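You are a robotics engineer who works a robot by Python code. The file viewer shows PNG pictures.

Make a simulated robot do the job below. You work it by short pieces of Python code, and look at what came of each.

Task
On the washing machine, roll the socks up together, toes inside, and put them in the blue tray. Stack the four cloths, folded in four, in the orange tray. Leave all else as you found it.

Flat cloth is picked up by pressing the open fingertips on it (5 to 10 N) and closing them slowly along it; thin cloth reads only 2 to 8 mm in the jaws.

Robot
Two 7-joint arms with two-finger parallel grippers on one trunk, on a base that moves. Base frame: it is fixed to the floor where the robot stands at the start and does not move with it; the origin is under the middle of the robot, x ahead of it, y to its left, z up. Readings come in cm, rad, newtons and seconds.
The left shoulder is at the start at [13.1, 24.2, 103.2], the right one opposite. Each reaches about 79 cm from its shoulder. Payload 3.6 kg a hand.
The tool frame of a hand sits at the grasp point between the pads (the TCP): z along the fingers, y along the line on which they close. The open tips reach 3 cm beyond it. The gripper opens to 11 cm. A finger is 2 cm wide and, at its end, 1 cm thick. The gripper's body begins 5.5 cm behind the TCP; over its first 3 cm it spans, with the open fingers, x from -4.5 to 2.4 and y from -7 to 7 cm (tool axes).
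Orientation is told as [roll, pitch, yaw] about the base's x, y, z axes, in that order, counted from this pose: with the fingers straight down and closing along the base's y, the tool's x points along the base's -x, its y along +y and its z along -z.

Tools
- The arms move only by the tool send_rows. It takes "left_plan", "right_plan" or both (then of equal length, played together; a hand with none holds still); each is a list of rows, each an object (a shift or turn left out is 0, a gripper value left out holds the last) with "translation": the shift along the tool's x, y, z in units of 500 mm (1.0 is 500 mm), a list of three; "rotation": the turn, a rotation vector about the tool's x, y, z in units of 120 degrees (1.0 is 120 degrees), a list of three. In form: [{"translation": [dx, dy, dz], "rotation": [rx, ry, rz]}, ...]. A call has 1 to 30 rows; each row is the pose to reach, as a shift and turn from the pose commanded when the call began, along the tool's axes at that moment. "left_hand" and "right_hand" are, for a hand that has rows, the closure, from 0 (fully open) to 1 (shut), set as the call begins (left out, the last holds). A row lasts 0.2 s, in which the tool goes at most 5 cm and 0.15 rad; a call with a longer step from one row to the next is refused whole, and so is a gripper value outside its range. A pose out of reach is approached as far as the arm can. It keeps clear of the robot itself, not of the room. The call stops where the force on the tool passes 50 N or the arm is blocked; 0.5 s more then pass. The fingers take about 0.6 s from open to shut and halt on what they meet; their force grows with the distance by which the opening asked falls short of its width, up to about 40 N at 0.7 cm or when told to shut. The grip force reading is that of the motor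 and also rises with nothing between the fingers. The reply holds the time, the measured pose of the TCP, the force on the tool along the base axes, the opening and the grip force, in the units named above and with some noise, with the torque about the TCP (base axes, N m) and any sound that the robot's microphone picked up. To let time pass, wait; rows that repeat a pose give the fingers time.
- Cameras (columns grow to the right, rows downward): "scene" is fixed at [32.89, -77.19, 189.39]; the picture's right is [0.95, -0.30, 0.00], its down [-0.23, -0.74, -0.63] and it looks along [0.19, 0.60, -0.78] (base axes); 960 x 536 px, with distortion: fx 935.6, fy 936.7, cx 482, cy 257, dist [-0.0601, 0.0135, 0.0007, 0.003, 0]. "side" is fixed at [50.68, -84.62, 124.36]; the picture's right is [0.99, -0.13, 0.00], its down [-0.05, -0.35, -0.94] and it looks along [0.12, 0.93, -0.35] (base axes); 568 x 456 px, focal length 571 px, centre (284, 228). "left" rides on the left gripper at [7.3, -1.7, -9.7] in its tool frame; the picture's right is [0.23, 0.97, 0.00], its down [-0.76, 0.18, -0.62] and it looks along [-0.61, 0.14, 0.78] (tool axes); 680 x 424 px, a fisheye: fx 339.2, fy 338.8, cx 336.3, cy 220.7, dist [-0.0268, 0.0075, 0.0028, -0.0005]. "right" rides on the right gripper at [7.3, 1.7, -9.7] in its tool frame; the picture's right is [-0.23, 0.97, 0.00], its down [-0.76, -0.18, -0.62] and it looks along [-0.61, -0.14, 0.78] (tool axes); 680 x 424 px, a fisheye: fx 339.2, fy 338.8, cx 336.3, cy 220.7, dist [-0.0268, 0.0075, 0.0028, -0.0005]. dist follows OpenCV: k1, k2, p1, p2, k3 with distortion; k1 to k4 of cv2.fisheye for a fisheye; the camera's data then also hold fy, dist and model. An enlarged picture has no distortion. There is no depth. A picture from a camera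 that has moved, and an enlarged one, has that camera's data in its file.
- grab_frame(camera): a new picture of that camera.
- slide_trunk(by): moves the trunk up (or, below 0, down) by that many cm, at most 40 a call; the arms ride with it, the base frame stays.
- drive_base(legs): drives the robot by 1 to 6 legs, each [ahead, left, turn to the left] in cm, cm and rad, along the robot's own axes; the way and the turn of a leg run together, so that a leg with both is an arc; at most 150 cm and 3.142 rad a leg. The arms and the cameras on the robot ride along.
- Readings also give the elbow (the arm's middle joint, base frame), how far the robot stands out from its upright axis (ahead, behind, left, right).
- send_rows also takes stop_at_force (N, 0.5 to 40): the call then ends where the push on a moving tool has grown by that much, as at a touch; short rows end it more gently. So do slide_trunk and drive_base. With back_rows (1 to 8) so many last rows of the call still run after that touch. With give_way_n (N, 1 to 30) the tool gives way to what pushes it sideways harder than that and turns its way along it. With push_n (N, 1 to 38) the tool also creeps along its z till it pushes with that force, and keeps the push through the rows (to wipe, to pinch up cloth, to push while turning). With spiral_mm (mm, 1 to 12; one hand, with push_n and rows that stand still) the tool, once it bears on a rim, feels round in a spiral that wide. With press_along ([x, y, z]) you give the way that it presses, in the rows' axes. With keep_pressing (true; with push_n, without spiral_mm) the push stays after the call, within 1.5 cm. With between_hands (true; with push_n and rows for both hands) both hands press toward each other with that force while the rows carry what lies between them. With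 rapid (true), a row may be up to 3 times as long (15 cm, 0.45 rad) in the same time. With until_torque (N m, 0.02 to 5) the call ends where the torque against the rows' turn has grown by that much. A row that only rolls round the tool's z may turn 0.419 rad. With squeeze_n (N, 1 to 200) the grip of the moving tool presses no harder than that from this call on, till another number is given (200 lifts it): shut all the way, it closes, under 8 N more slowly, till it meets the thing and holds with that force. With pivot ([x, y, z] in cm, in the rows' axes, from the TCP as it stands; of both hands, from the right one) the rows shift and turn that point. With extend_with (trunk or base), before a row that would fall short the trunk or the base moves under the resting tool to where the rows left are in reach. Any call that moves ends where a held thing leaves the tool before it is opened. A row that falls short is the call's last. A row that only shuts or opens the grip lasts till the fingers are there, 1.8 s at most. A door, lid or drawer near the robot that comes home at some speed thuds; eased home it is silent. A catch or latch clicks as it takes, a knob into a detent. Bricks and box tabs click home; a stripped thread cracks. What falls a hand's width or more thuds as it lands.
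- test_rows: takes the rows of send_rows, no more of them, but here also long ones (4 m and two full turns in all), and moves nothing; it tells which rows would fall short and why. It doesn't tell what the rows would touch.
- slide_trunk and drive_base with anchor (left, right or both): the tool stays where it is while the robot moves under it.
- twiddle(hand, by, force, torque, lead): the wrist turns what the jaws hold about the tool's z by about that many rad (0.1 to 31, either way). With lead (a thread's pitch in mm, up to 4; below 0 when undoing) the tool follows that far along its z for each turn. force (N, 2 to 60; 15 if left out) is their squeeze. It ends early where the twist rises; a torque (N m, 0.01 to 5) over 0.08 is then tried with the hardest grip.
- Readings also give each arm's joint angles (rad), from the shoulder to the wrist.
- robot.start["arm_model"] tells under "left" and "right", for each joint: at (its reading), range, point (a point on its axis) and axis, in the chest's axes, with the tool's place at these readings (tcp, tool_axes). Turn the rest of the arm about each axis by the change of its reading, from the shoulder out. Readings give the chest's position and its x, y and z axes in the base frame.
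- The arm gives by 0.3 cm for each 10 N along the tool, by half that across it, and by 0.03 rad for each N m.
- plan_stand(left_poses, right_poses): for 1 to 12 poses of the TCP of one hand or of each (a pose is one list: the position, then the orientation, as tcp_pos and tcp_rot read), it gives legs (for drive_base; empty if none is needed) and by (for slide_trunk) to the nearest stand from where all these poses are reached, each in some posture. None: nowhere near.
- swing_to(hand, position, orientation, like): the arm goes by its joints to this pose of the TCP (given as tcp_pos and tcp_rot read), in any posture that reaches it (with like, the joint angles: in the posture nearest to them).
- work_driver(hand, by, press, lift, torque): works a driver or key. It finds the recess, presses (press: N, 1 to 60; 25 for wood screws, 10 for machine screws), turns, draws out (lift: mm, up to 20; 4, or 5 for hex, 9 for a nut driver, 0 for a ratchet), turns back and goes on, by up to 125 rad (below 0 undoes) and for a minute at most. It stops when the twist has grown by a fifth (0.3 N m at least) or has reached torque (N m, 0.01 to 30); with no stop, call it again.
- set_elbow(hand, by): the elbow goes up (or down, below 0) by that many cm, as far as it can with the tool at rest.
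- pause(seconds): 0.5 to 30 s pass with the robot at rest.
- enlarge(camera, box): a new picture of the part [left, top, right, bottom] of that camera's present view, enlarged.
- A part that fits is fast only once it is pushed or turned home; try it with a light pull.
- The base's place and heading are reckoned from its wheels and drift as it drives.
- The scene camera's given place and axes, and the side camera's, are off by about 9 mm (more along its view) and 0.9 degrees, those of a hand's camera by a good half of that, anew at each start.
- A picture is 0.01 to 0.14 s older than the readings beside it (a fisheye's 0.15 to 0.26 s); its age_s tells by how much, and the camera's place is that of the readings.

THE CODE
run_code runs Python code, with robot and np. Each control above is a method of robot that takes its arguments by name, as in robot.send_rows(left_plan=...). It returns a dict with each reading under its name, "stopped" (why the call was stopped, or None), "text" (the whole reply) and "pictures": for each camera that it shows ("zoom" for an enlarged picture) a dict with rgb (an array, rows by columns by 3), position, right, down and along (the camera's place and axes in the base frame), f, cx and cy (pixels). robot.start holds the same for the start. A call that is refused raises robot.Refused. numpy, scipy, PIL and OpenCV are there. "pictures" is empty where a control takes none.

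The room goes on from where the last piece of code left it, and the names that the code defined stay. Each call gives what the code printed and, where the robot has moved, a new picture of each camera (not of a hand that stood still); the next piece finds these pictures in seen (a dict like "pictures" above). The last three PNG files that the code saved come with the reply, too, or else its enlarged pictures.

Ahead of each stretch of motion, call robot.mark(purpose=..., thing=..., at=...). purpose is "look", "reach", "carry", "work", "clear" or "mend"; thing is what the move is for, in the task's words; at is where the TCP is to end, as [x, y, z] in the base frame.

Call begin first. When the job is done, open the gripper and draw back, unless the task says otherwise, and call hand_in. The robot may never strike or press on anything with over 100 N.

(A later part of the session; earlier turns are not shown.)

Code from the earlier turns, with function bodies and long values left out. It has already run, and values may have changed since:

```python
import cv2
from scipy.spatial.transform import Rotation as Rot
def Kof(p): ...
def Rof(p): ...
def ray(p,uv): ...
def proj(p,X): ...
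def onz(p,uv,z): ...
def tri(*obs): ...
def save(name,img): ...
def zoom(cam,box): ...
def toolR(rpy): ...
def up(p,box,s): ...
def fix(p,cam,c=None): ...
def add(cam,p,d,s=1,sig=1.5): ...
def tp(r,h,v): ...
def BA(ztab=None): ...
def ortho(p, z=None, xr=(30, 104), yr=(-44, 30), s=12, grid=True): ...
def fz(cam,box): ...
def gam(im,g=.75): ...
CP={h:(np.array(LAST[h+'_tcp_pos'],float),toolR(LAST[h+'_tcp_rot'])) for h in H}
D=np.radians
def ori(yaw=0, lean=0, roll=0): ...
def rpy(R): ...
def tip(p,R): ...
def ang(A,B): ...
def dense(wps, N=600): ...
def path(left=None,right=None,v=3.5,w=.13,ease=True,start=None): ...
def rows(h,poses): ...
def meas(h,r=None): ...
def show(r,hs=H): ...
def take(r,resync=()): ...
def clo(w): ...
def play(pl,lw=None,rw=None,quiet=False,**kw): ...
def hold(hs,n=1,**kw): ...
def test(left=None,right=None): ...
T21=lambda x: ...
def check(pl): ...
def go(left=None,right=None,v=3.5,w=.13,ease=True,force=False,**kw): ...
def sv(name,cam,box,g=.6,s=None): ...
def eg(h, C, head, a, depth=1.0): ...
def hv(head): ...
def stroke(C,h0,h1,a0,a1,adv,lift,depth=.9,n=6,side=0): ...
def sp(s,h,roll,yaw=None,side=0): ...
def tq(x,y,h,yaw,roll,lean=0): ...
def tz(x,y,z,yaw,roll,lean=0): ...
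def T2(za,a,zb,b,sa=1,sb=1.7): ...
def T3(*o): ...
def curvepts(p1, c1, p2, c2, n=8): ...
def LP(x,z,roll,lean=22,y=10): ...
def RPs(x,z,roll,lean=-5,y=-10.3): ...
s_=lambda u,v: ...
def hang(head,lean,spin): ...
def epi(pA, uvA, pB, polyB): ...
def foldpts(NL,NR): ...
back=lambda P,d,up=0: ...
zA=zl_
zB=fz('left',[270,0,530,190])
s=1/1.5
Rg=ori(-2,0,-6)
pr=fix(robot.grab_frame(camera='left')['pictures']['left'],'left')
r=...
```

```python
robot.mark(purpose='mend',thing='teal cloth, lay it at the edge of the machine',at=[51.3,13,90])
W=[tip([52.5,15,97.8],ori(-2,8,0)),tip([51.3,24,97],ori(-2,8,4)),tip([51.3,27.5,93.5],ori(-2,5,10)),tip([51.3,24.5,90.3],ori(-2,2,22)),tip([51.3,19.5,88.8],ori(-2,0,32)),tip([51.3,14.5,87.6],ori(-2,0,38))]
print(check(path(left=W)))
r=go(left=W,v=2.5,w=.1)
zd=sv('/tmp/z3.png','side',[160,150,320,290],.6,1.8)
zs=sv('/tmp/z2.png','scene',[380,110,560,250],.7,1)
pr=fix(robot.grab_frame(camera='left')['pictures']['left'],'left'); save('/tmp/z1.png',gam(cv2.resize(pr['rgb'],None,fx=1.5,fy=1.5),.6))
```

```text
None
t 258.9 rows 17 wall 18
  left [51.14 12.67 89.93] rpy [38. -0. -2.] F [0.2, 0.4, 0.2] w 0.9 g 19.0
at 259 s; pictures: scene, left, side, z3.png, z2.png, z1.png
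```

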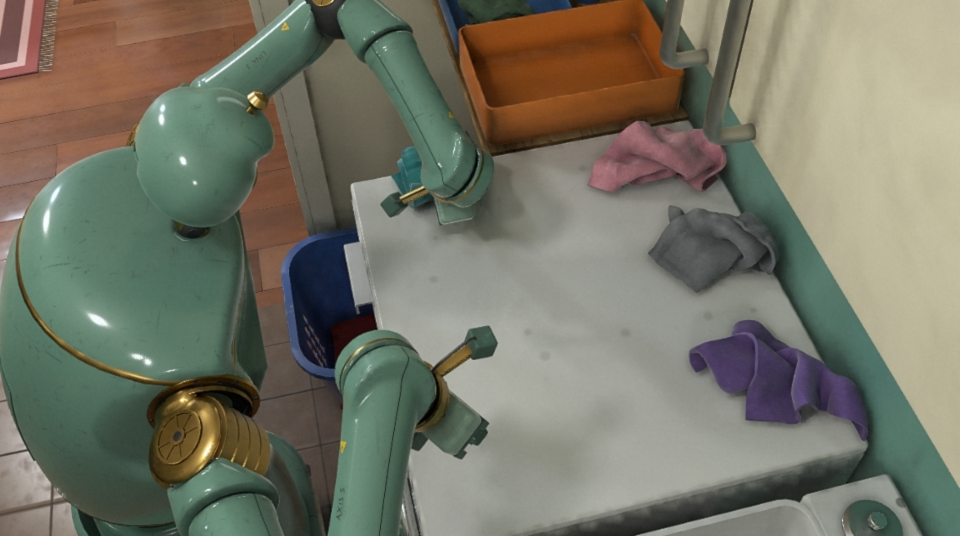

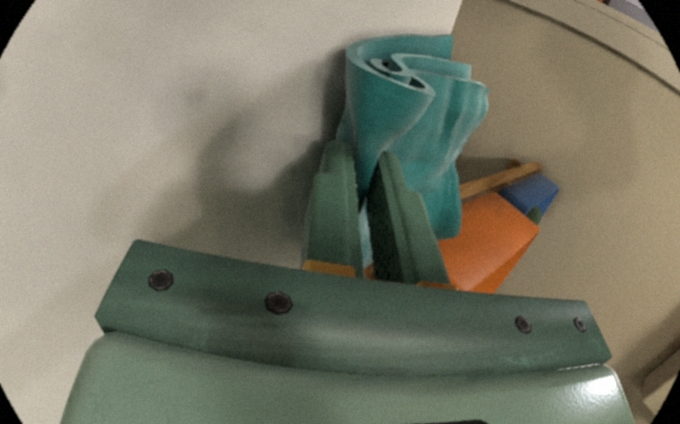

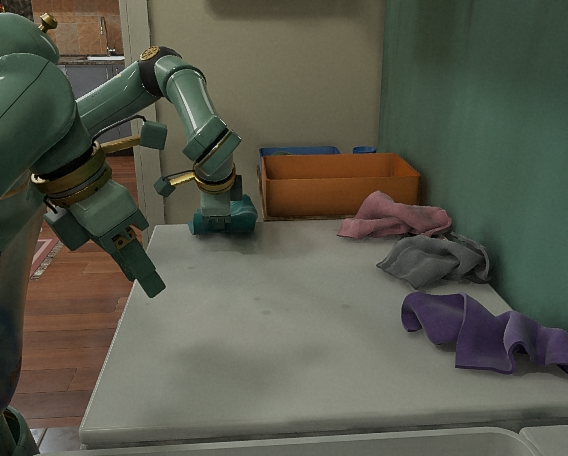

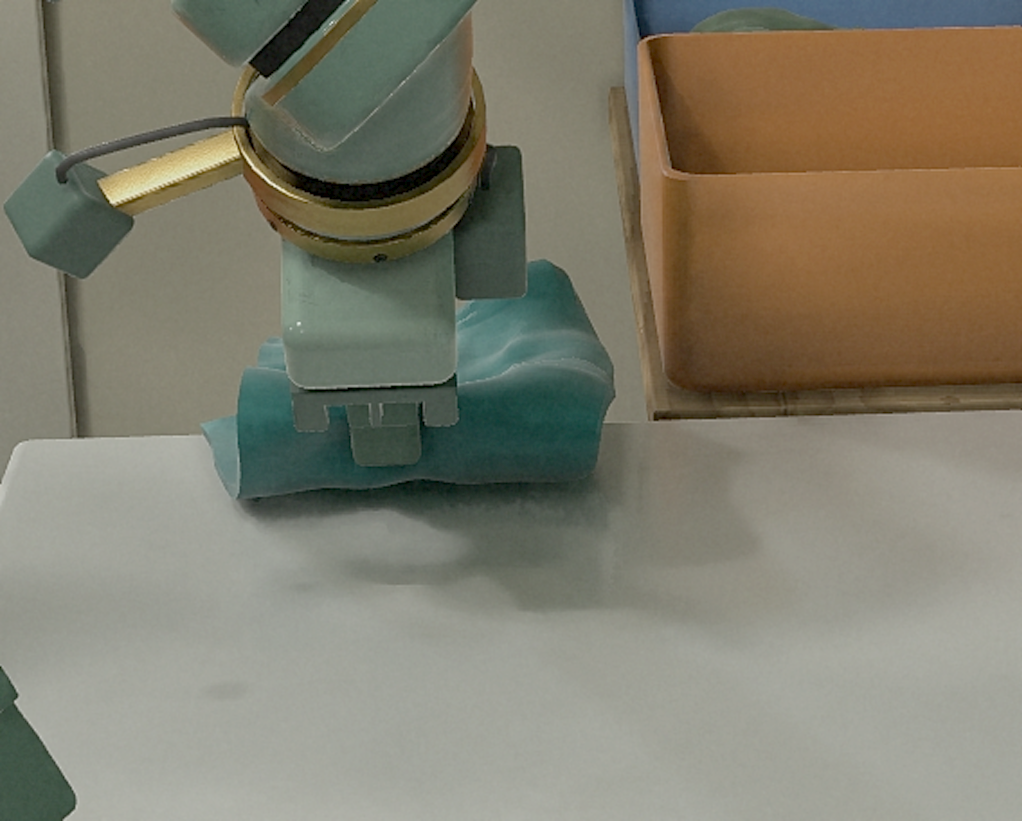

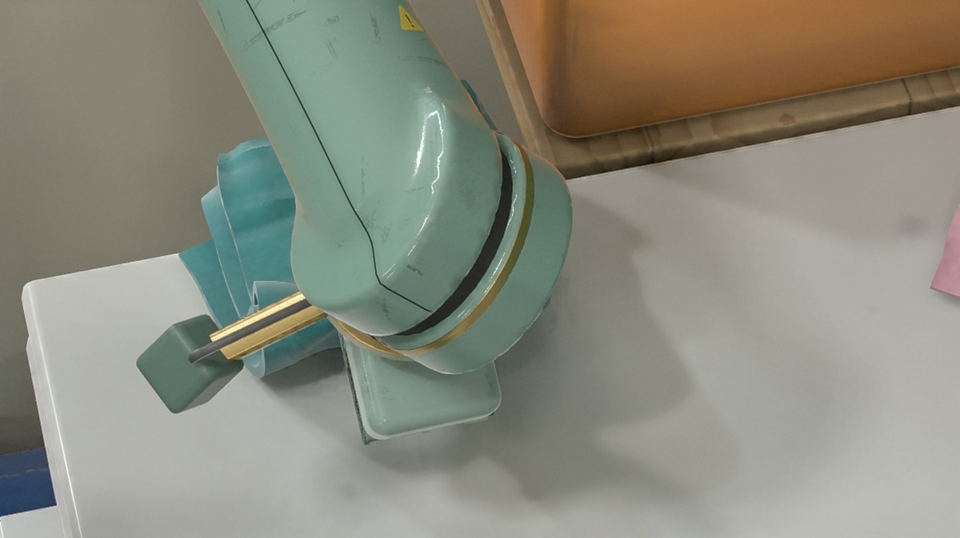

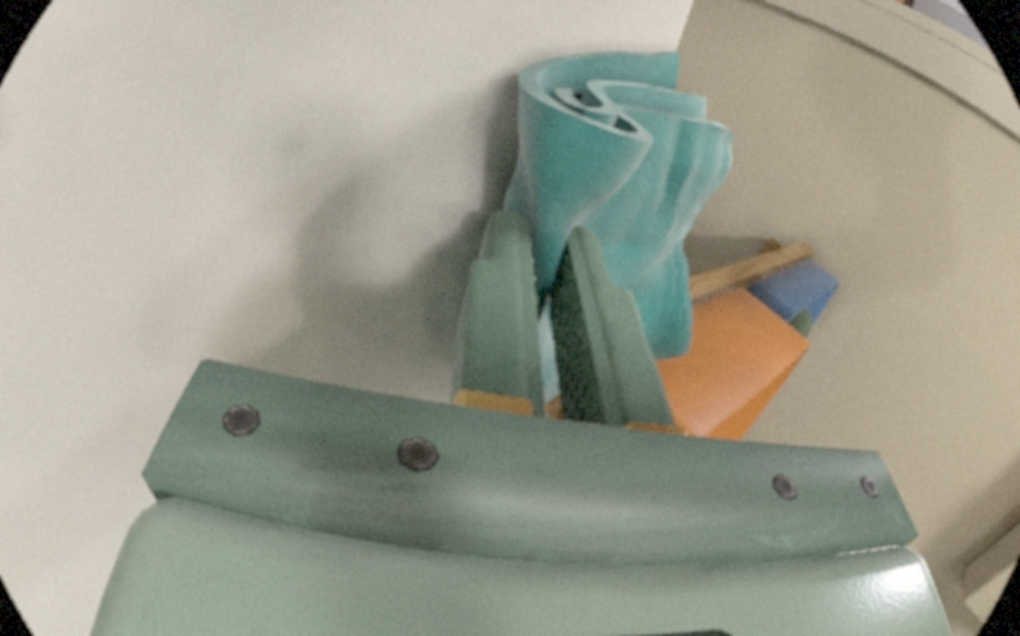

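```python
robot.mark(purpose='mend',thing='teal cloth, let go',at=[49,5,97])
r=go(left=[tip([51.3,12.3,88.2],ori(-2,0,48))],v=2,w=.1)
r=play({'left':[tip([51.3,11.9,88.5],ori(-2,0,48)),tip([51.3,11.2,89],ori(-2,0,47))]},lw=4,squeeze_n=200)
r=go(left=[tip([51,8.5,92.5],ori(-2,0,35)),tip([49.5,14,97],ori(-2,4,0)),tip([49,25,95],ori(-2,3,-32))],v=3.5)
zd=sv('/tmp/z3.png','side',[160,170,300,280],.6,1.8)
zs=sv('/tmp/z2.png','scene',[380,130,540,260],.7,1)
pr=fix(robot.grab_frame(camera='left')['pictures']['left'],'left'); save('/tmp/z1.png',gam(cv2.resize(pr['rgb'],None,fx=1.5,fy=1.5),.6))
```

```text
Traceback (most recent call last):
  File "code113", line 2, in <module>
    r=go(left=[tip([51.3,12.3,88.2],ori(-2,0,48))],v=2,w=.1)
  File "code15", line 8, in go
    if t and not force: raise RuntimeError(t)
                        ^^^^^^^^^^^^^^^^^^^^^
RuntimeError: left hand would fall short: row 3 (row 3: joint 5 at its end (1 is at the shoulder); short by 0.7 cm and 0.035 rad; another posture of the arm reaches the last pose; with extend_with the robot looks for a place from which the rows are in reach)
at 259 s; pictures: scene, side
```

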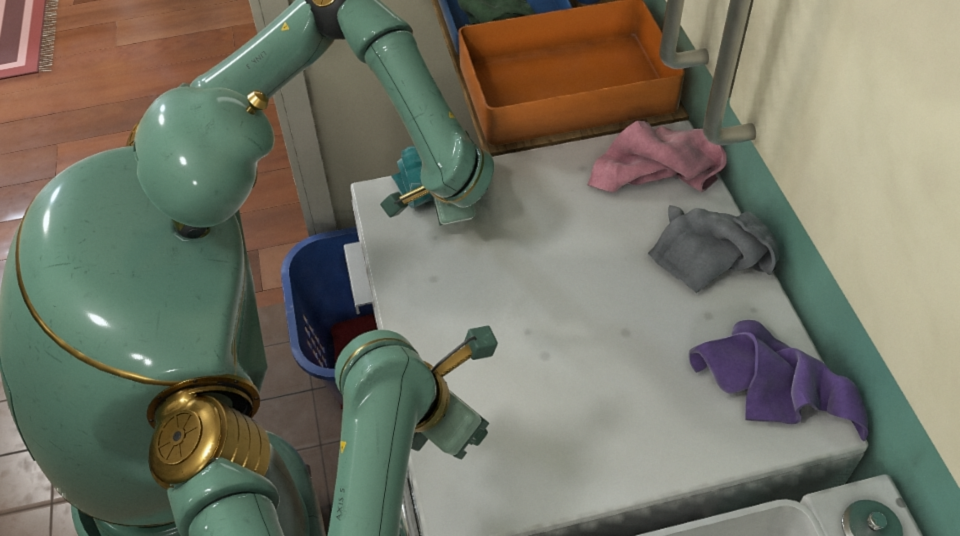

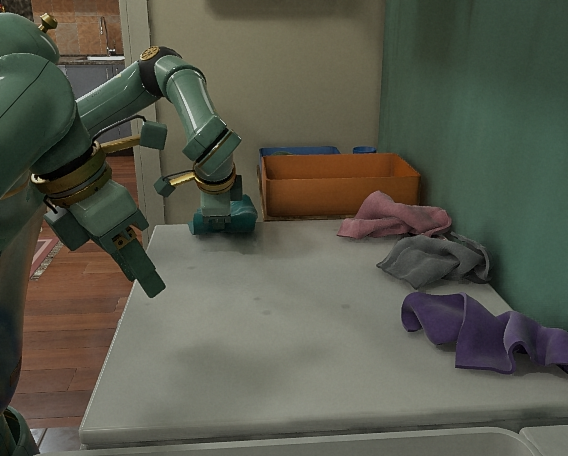

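```python
robot.mark(purpose='mend',thing='teal cloth, let go',at=[49,26,98])
r=go(left=[tip([51.3,12.3,88.0],ori(-2,2,38))],v=2,w=.1)
r=play({'left':[tip([51.3,11.9,88.3],ori(-2,2,37)),tip([51.3,11.2,88.8],ori(-2,3,35))]},lw=4,squeeze_n=200)
r=go(left=[tip([51,9.5,92.5],ori(-2,6,24)),tip([50,15,96],ori(-2,7,0)),tip([49,25,94.5],ori(-2,3,-32))],v=3.5)
zd=sv('/tmp/z3.png','side',[160,170,300,280],.6,1.8)
zs=sv('/tmp/z2.png','scene',[380,130,540,260],.7,1)
pr=fix(robot.grab_frame(camera='left')['pictures']['left'],'left'); save('/tmp/z1.png',gam(cv2.resize(pr['rgb'],None,fx=1.5,fy=1.5),.6))
```

```text
t 259.8 rows 2 wall 3
  left [51.03 10.5  90.39] rpy [38. -2. -2.] F [-0.1, 0.0, 0.4] w 0.9 g 18.7
t 260.9 rows 2 wall 4
  left [51.07  9.54 91.29] rpy [35. -3. -2.] F [-0.1, -0.1, 0.3] w 4.0 g 0.0
t 263.6 rows 11 wall 3
  left [48.93 26.71 97.  ] rpy [-32.  -3.  -2.] F [0.1, 0.3, -0.1] w 4.0 g 0.0
at 264 s; pictures: scene, left, side, z3.png, z2.png, z1.png
```

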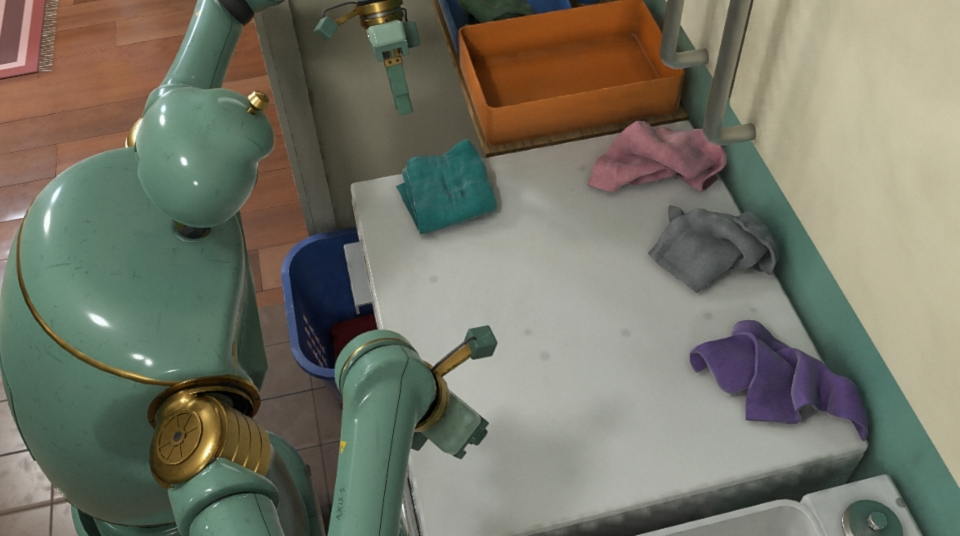

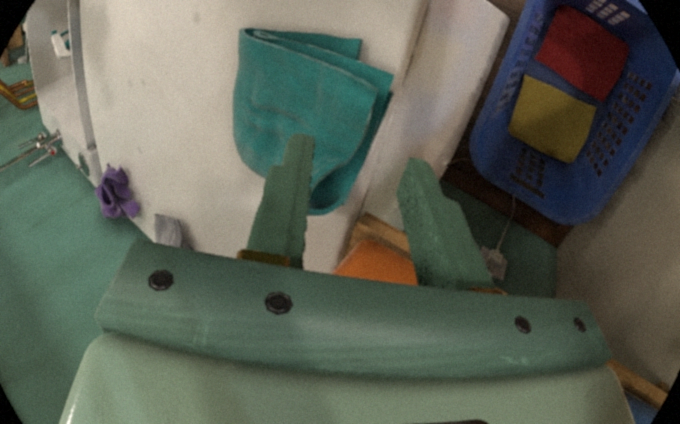

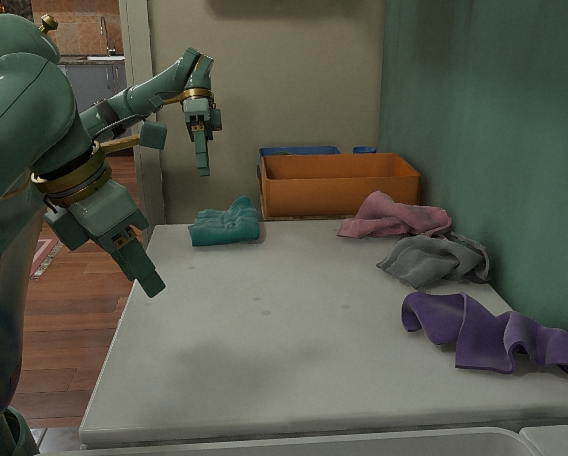

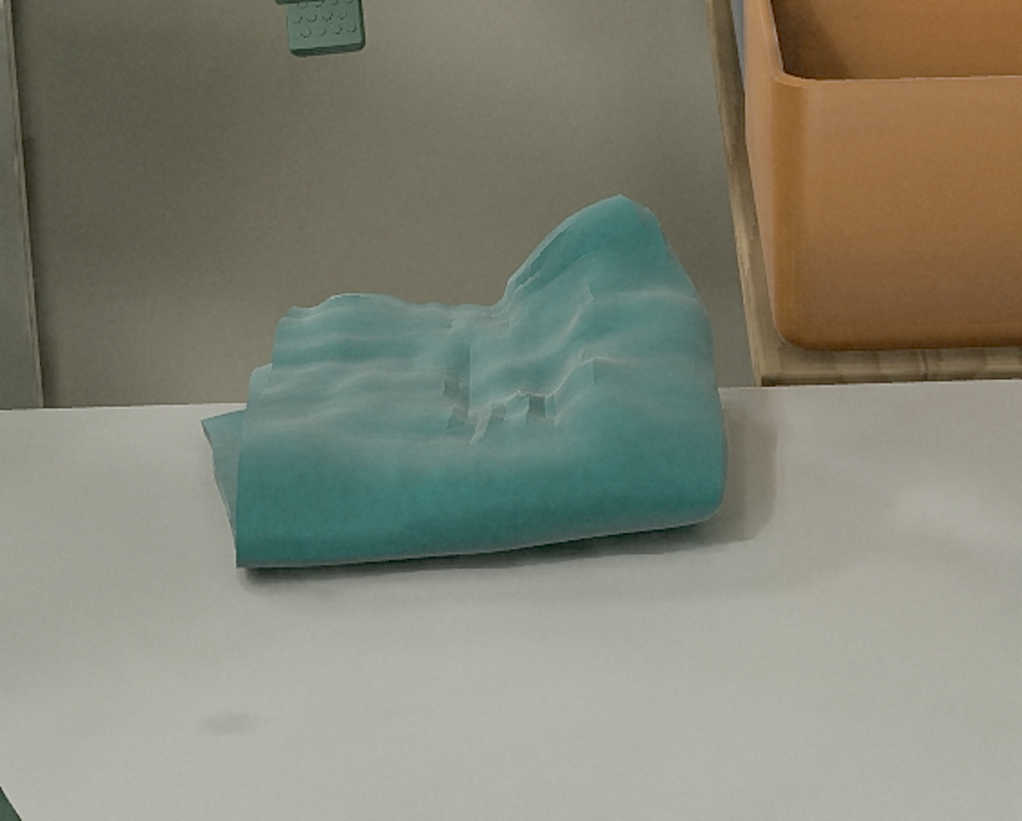

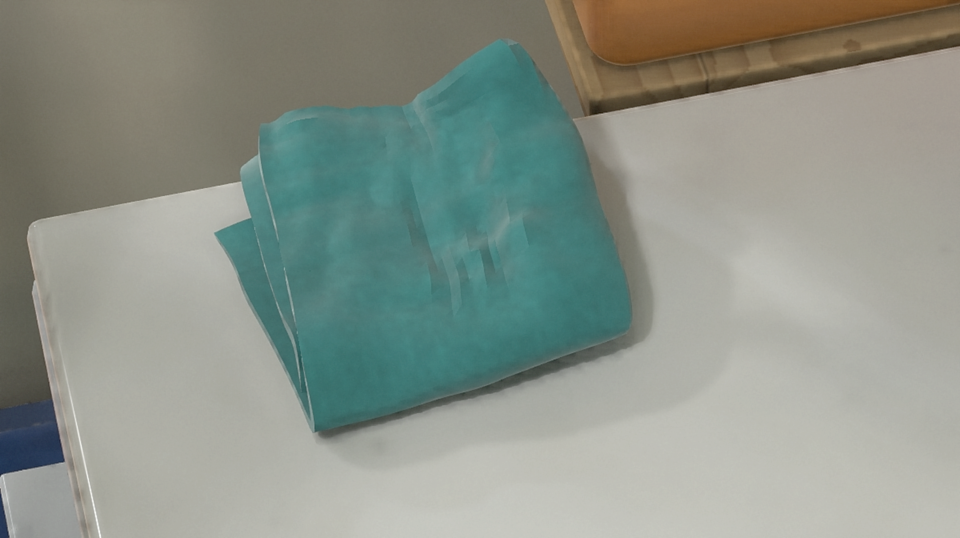

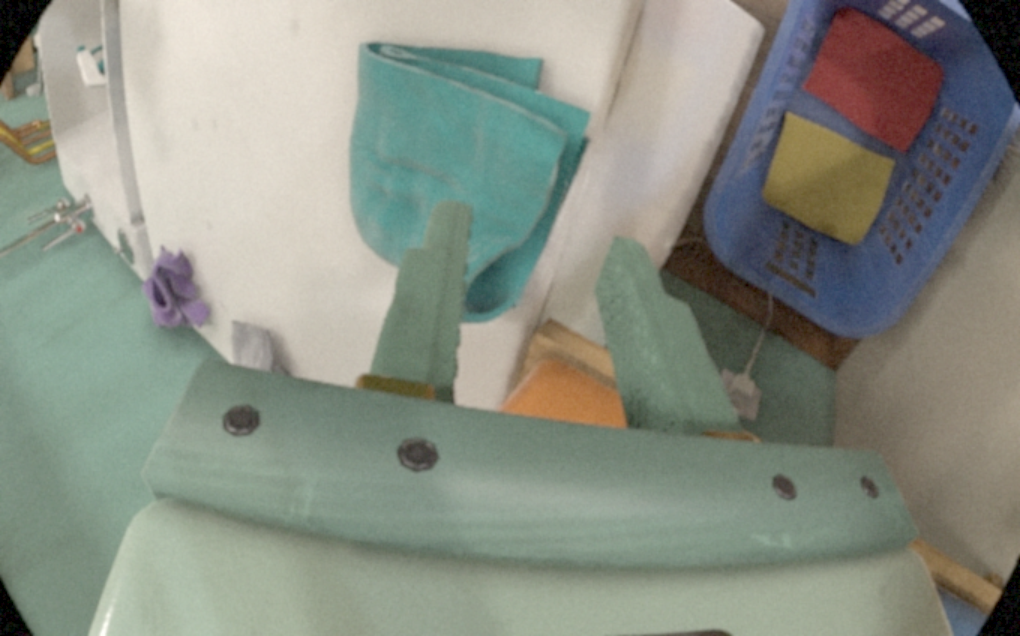

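```python
zA=fz('left',[220,10,420,230]); save('/tmp/z3.png',gam(cv2.resize(zA['rgb'],None,fx=1.5,fy=1.5),.55))
save('/tmp/z2.png',gam(ortho(pr,86,(40,62),(6,28),40),.6))
```

```text
at 264 s; pictures: z3.png, z2.png
```

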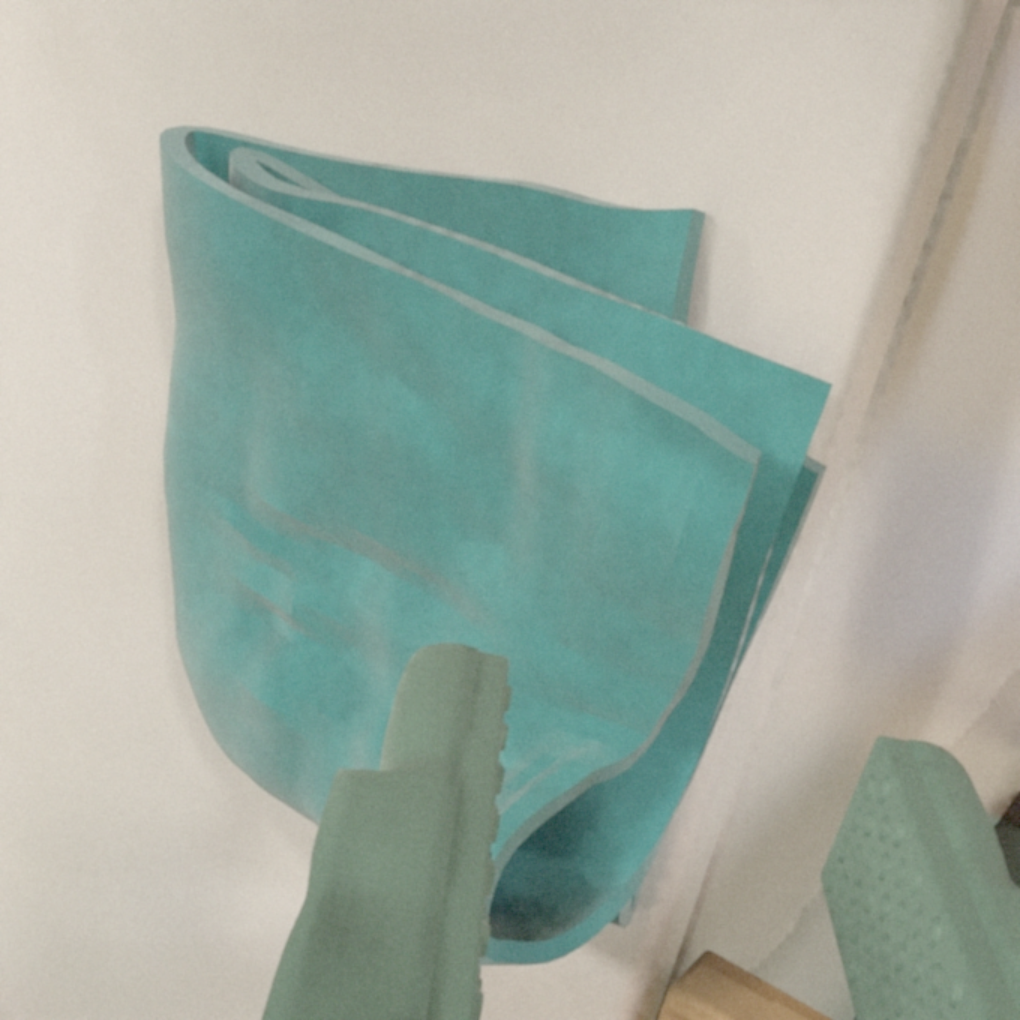

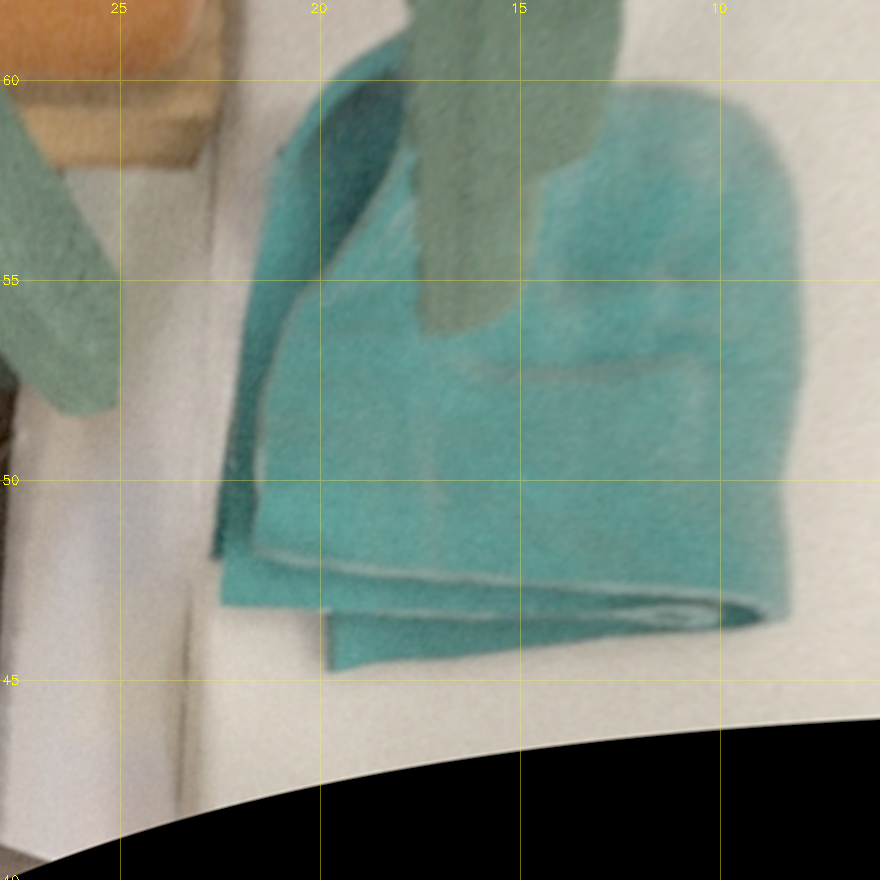

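```python
s=1/1.5
print(curvepts(zs,[(262,127),(285,113),(310,106),(350,108),(405,106),(450,75),(500,42)],zA,np.array([(757,457),(735,560),(705,650),(660,735),(600,775),(540,820),(500,880)])*s,8).round(2))
for nm,a_,b_ in [('L4',(757,457),(261,128)),('L3',(830,385),(241,168)),('L1',(700,212),(215,233))]:
    print(nm,tri((zA,np.array(a_)*s),(zs,b_)))
print('L2',onz(zA,np.array((824,465))*s,85.7))
print('L3 edge',[onz(zA,np.array(u)*s,z)[0].round(1) for u,z in [((790,500),86.4),((740,660),86.3),((690,790),86.5),((640,870),86.8)]])
print('table edge',onz(zs,[(100,207),(240,182),(600,115)],84.6))
```

```text
[[47.86 22.12 86.99  0.16]
 [49.1  22.28 87.27  0.  ]
 [50.45 22.15 87.13  0.01]
 [51.79 21.89 86.96  0.01]
 [53.12 21.55 87.01  0.  ]
 [54.16 20.78 88.54  0.01]
 [55.28 20.43 89.59  0.01]
 [56.11 20.43 89.86  1.01]]
L4 (array([47.84, 22.11, 86.97]), array([0.1, 0.1]))
L3 (array([46.99, 22.22, 85.04]), array([0.15, 0.15]))
L1 (array([45.28, 19.32, 85.02]), array([0.1, 0.1]))
L2 [[48.12 22.73 85.7 ]]
L3 edge [array([48.6, 22.6, 86.4]), array([51.5, 22.4, 86.3]), array([54.2, 22.2, 86.5]), array([56.2, 21.7, 86.8])]
table edge [[41.48 22.23 84.6 ]
 [46.7  21.91 84.6 ]
 [60.36 21.18 84.6 ]]
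at 264 s; pictures: none, as the robot has not moved
```

```python
def scoop(pad,head,tilt,w,cam='left'):
    # pad: where the tip edge of the LOWER pad is; tool points to heading, tilted from the vertical; cam side left/right of the heading
    R=ori(head-90,0,tilt) if cam=='left' else ori(head+90,0,-tilt)
    h=np.array([np.cos(D(head)),np.sin(D(head)),0]); n=h*np.cos(D(tilt))+np.array([0,0,np.sin(D(tilt))])
    return tip(np.array(pad,float)+n*w/2,R)
robot.mark(purpose='reach',thing='teal cloth, top corner',at=[47,27,90])
hh=np.array([np.cos(D(-70)),np.sin(D(-70))]); E=np.array([48.4,22.3])
pre=scoop([*(E-2.2*hh),86.7],-70,62,3)
mid=tip([48.5,27,92.5],hang(-80,45,0))
print(check(path(left=[mid,pre,scoop([*(E+2.2*hh),87],-70,62,3)])))
r=go(left=[mid,pre],lw=3)
zA=fz('left',[220,40,460,240]); save('/tmp/z3.png',gam(cv2.resize(zA['rgb'],None,fx=1.5,fy=1.5),.55))
zs=sv('/tmp/z2.png','scene',[370,110,500,220],.7,1)
zd=sv('/tmp/z1.png','side',[160,170,270,260],.6,1.8)
```

```text
None
t 268.7 rows 24 wall 5
  left [46.91 26.24 89.39] rpy [  62.   -0. -160.] F [0.3, 0.2, -0.4] w 2.98 g 0.1
at 269 s; pictures: scene, left, side, z3.png, z2.png, z1.png
```

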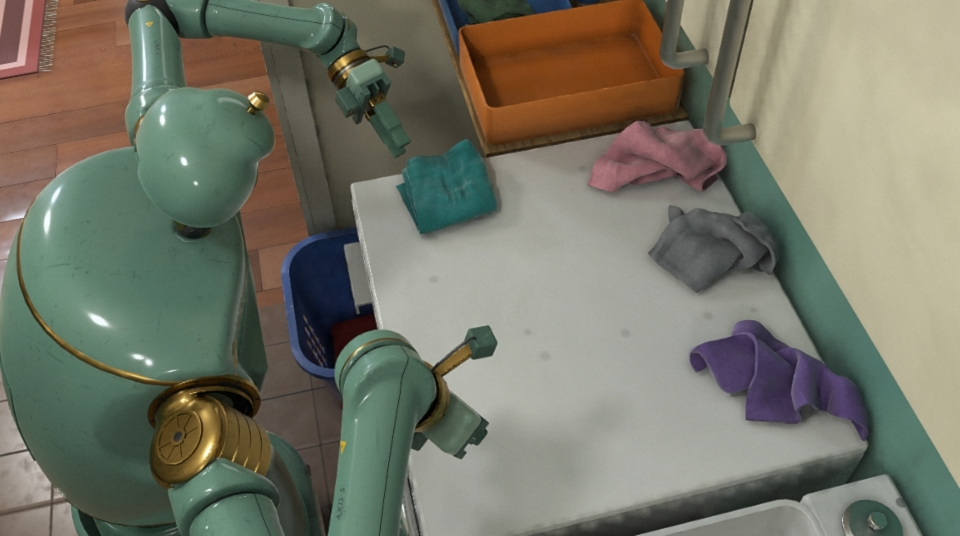

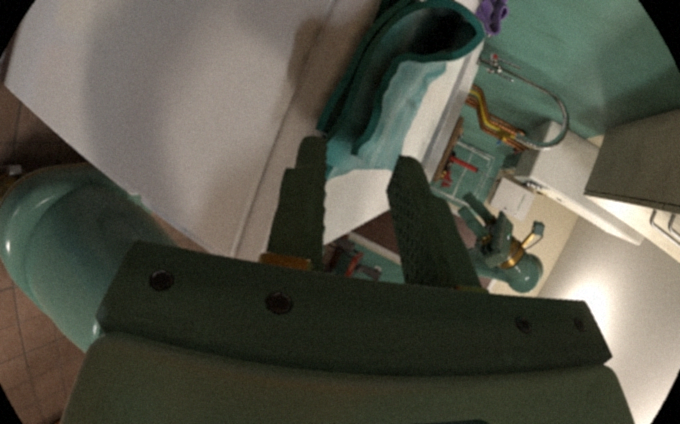

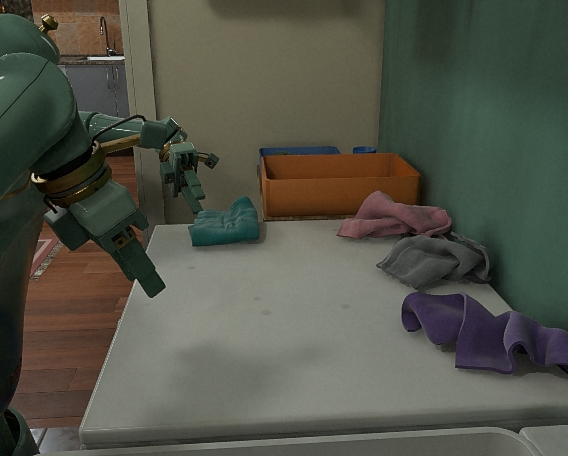

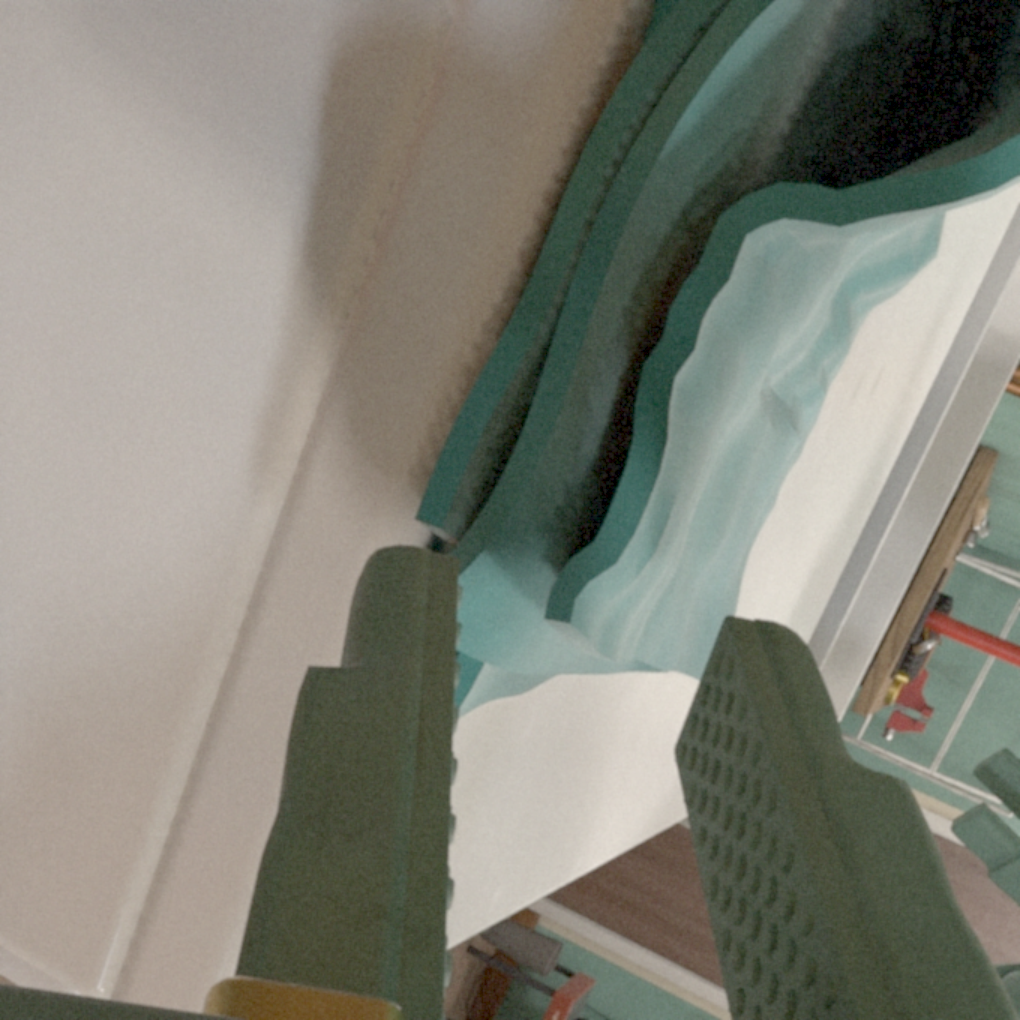

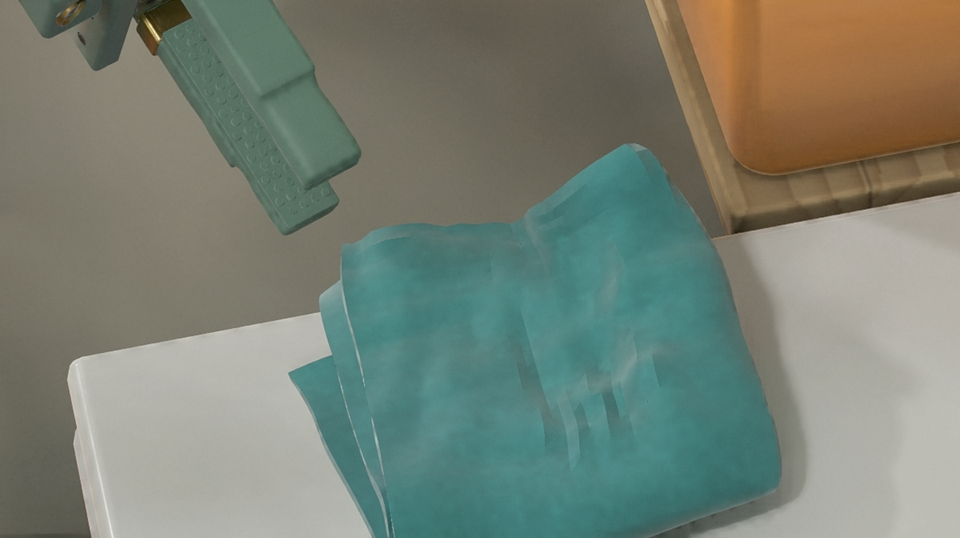

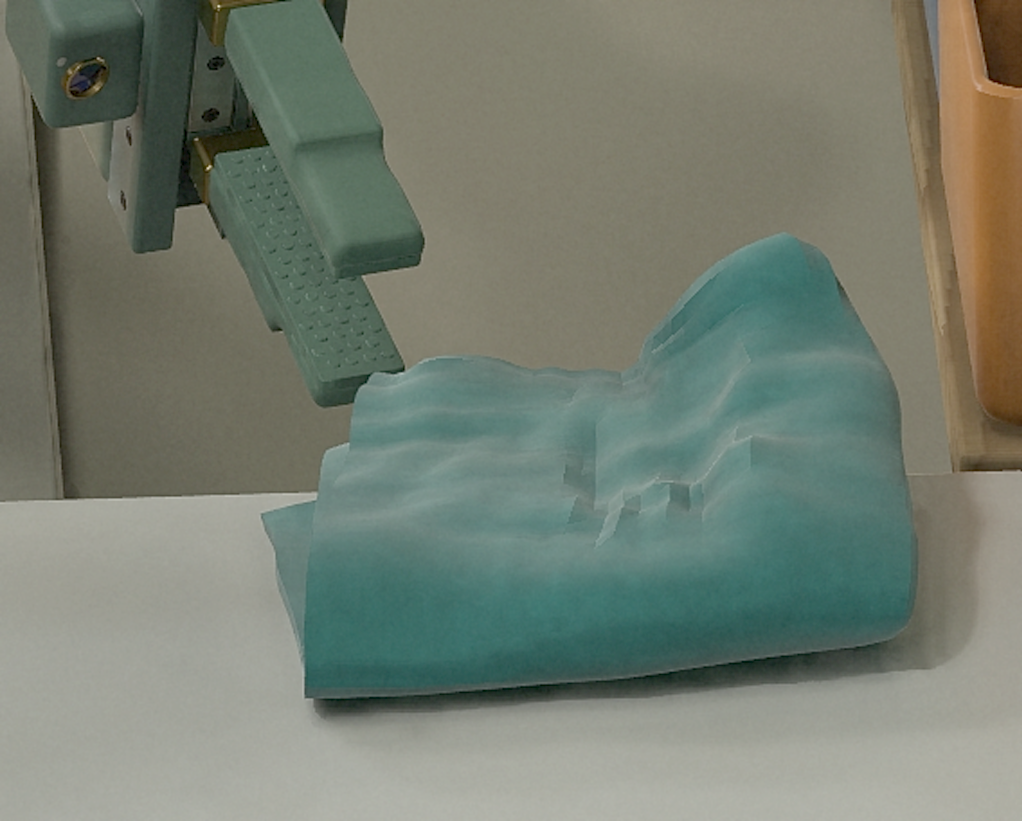

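```python
robot.mark(purpose='reach',thing='teal cloth, top corner',at=[48.3,22.5,88.3])
r=go(left=[scoop([*(E-.6*hh),86.25],-70,62,3),scoop([*(E+.8*hh),86.35],-70,62,3),scoop([*(E+2.4*hh),86.7],-70,62,3)],v=1.6)
zA=fz('left',[220,40,460,240]); save('/tmp/z3.png',gam(cv2.resize(zA['rgb'],None,fx=1.2,fy=1.2),.55))
r=play({'left':[scoop([*(E+2.4*hh),86.9],-70,62,1.6)]*3},lw=0,squeeze_n=25)
zA=fz('left',[220,40,460,240]); save('/tmp/z1.png',gam(cv2.resize(zA['rgb'],None,fx=1.2,fy=1.2),.55))
zs=sv('/tmp/z2.png','scene',[370,110,500,220],.7,1)
```

```text
t 270.1 rows 4 wall 3
  left [48.54 21.91 89.46] rpy [  62.   -0. -160.] F [0.5, 0.2, -0.3] w 2.98 g 0.1
t 271.1 rows 3 wall 3
  left [48.37 22.3  89.04] rpy [  62.   -0. -160.] F [-0.2, 0.1, -0.1] w 0.34 g 28.7
at 271 s; pictures: scene, left, side, z3.png, z1.png, z2.png
```

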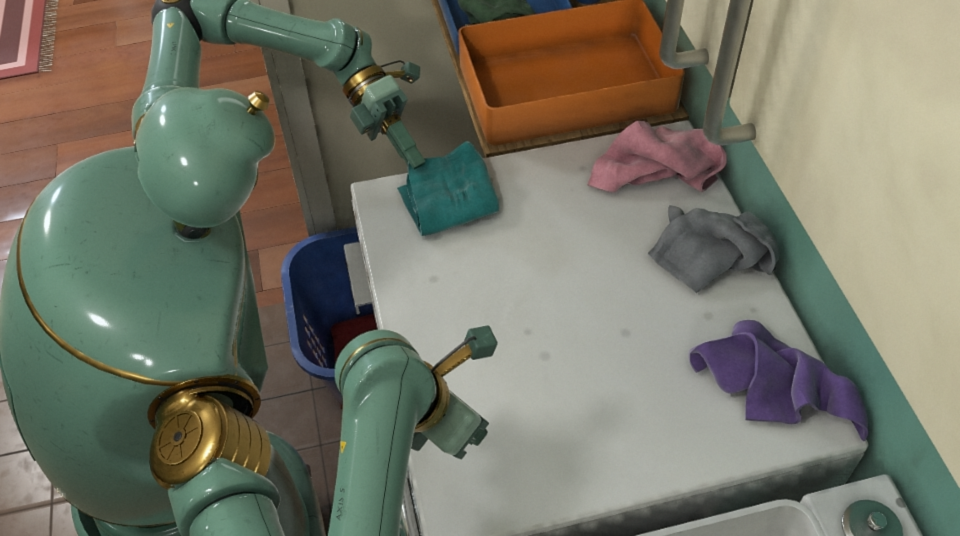

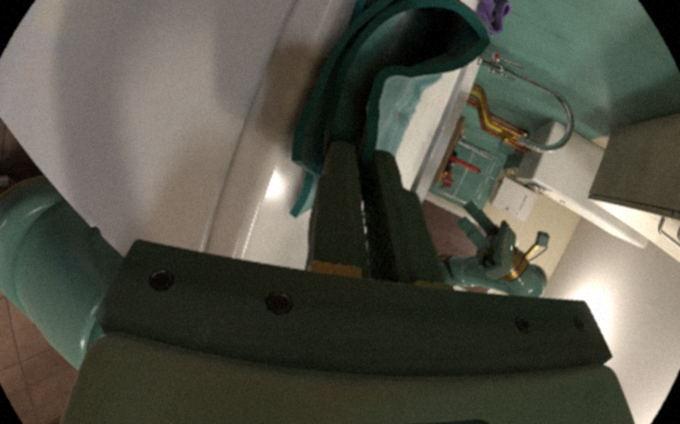

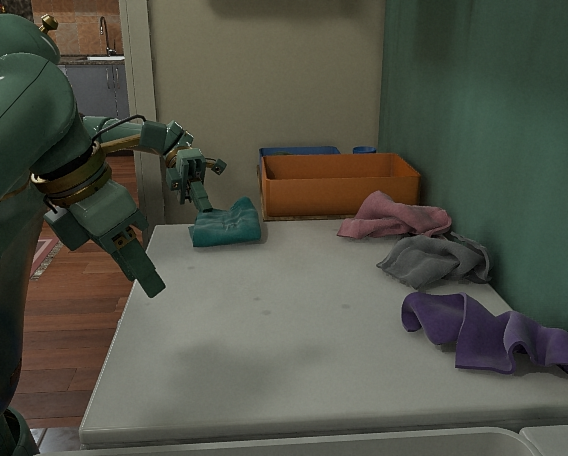

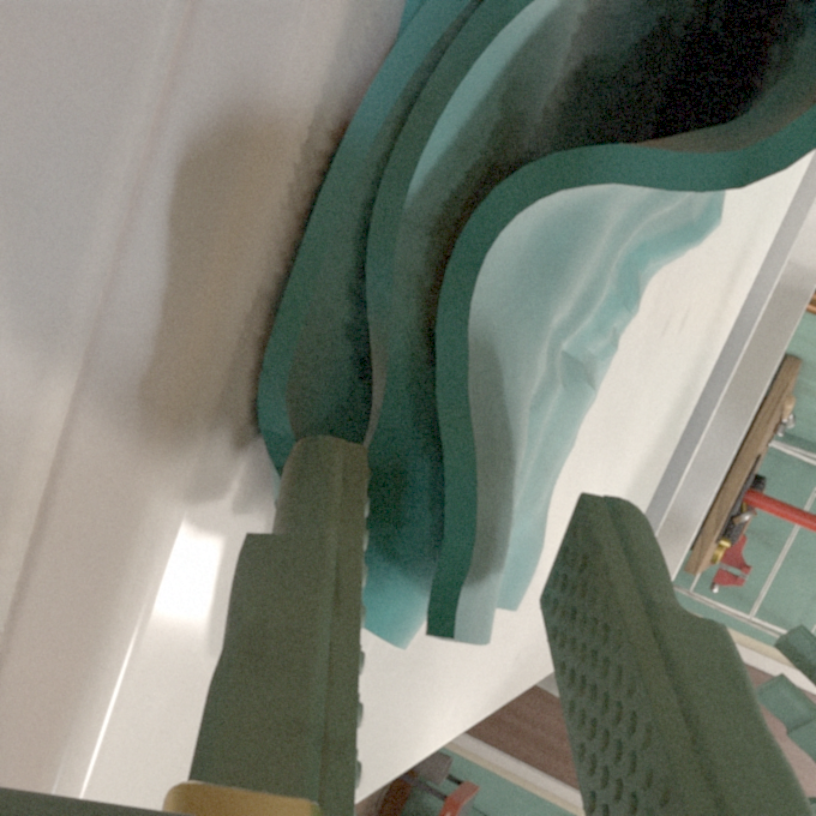

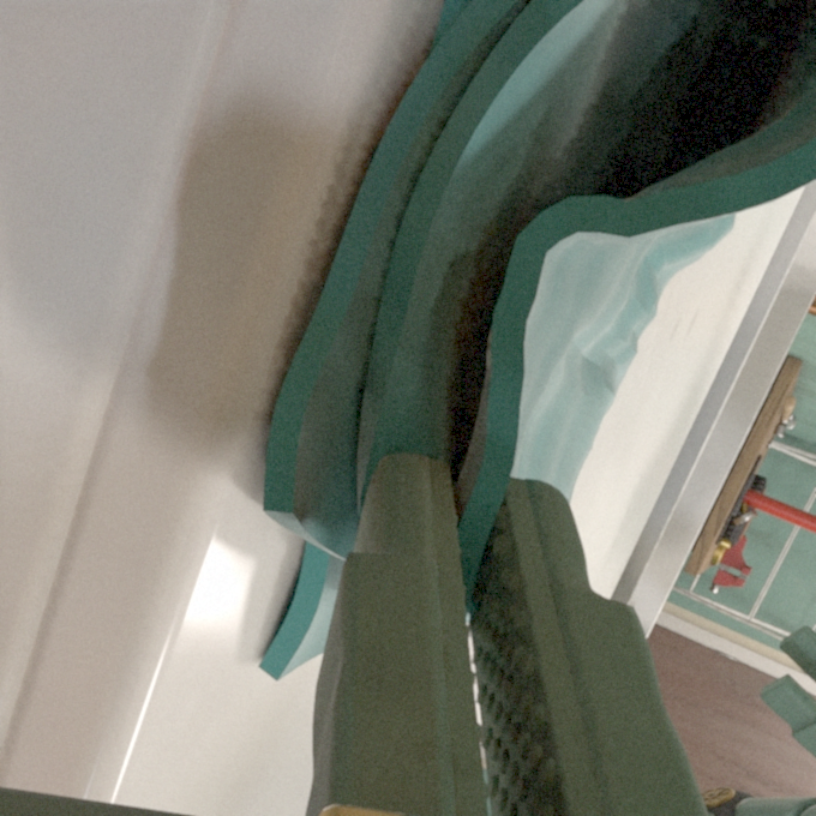

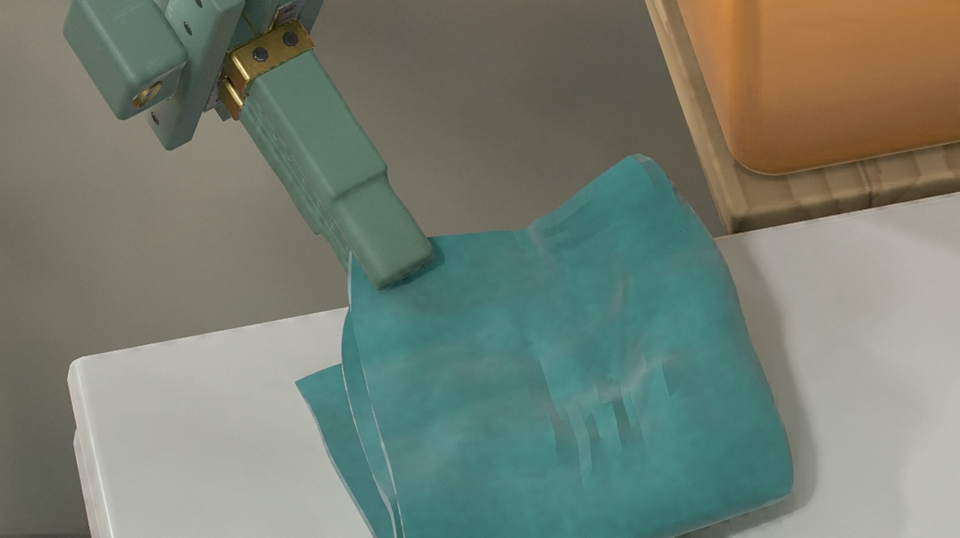

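```python
robot.mark(purpose='mend',thing='teal cloth, let it hang to fold afresh',at=[52.5,9.5,120.5])
L=[tip([50.5,16,94],Rot.from_matrix([CP['left'][1],hang(-55,52,0)]).mean([2,1]).as_matrix()),tip([52.5,11.5,105],hang(-55,52,0)),tip([55,8,119.3],hang(-48,55,0))]
R_=[tip([44,-25,97.5],hang(35,32,180)),tip([46,-20,99.5],hang(45,45,180)),tip([48,-15,101.5],hang(55,56,180))]
r=go(left=L,right=R_,v=3,w=.12,rw=3.5)
zd=sv('/tmp/z1.png','side',[140,30,380,290],.6,1.8)
zs=sv('/tmp/z2.png','scene',[370,20,640,300],.7,1)
pR=fix(robot.grab_frame(camera='right')['pictures']['right'],'right'); save('/tmp/z3.png',gam(cv2.resize(pR['rgb'],None,fx=1.5,fy=1.5),.7))
```

```text
t 275.9 rows 21 wall 14
  left [ 53.25   9.99 121.08] rpy [  0. -55. -48.] F [-0.1, 0.4, -1.0] w 0.31 g 21.2
  right [ 46.64 -17.05 103.25] rpy [   0.   55. -125.] F [0.6, 0.0, 1.3] w 3.5 g 0.1
at 277 s; pictures: scene, right, left, side, z1.png, z2.png, z3.png
```

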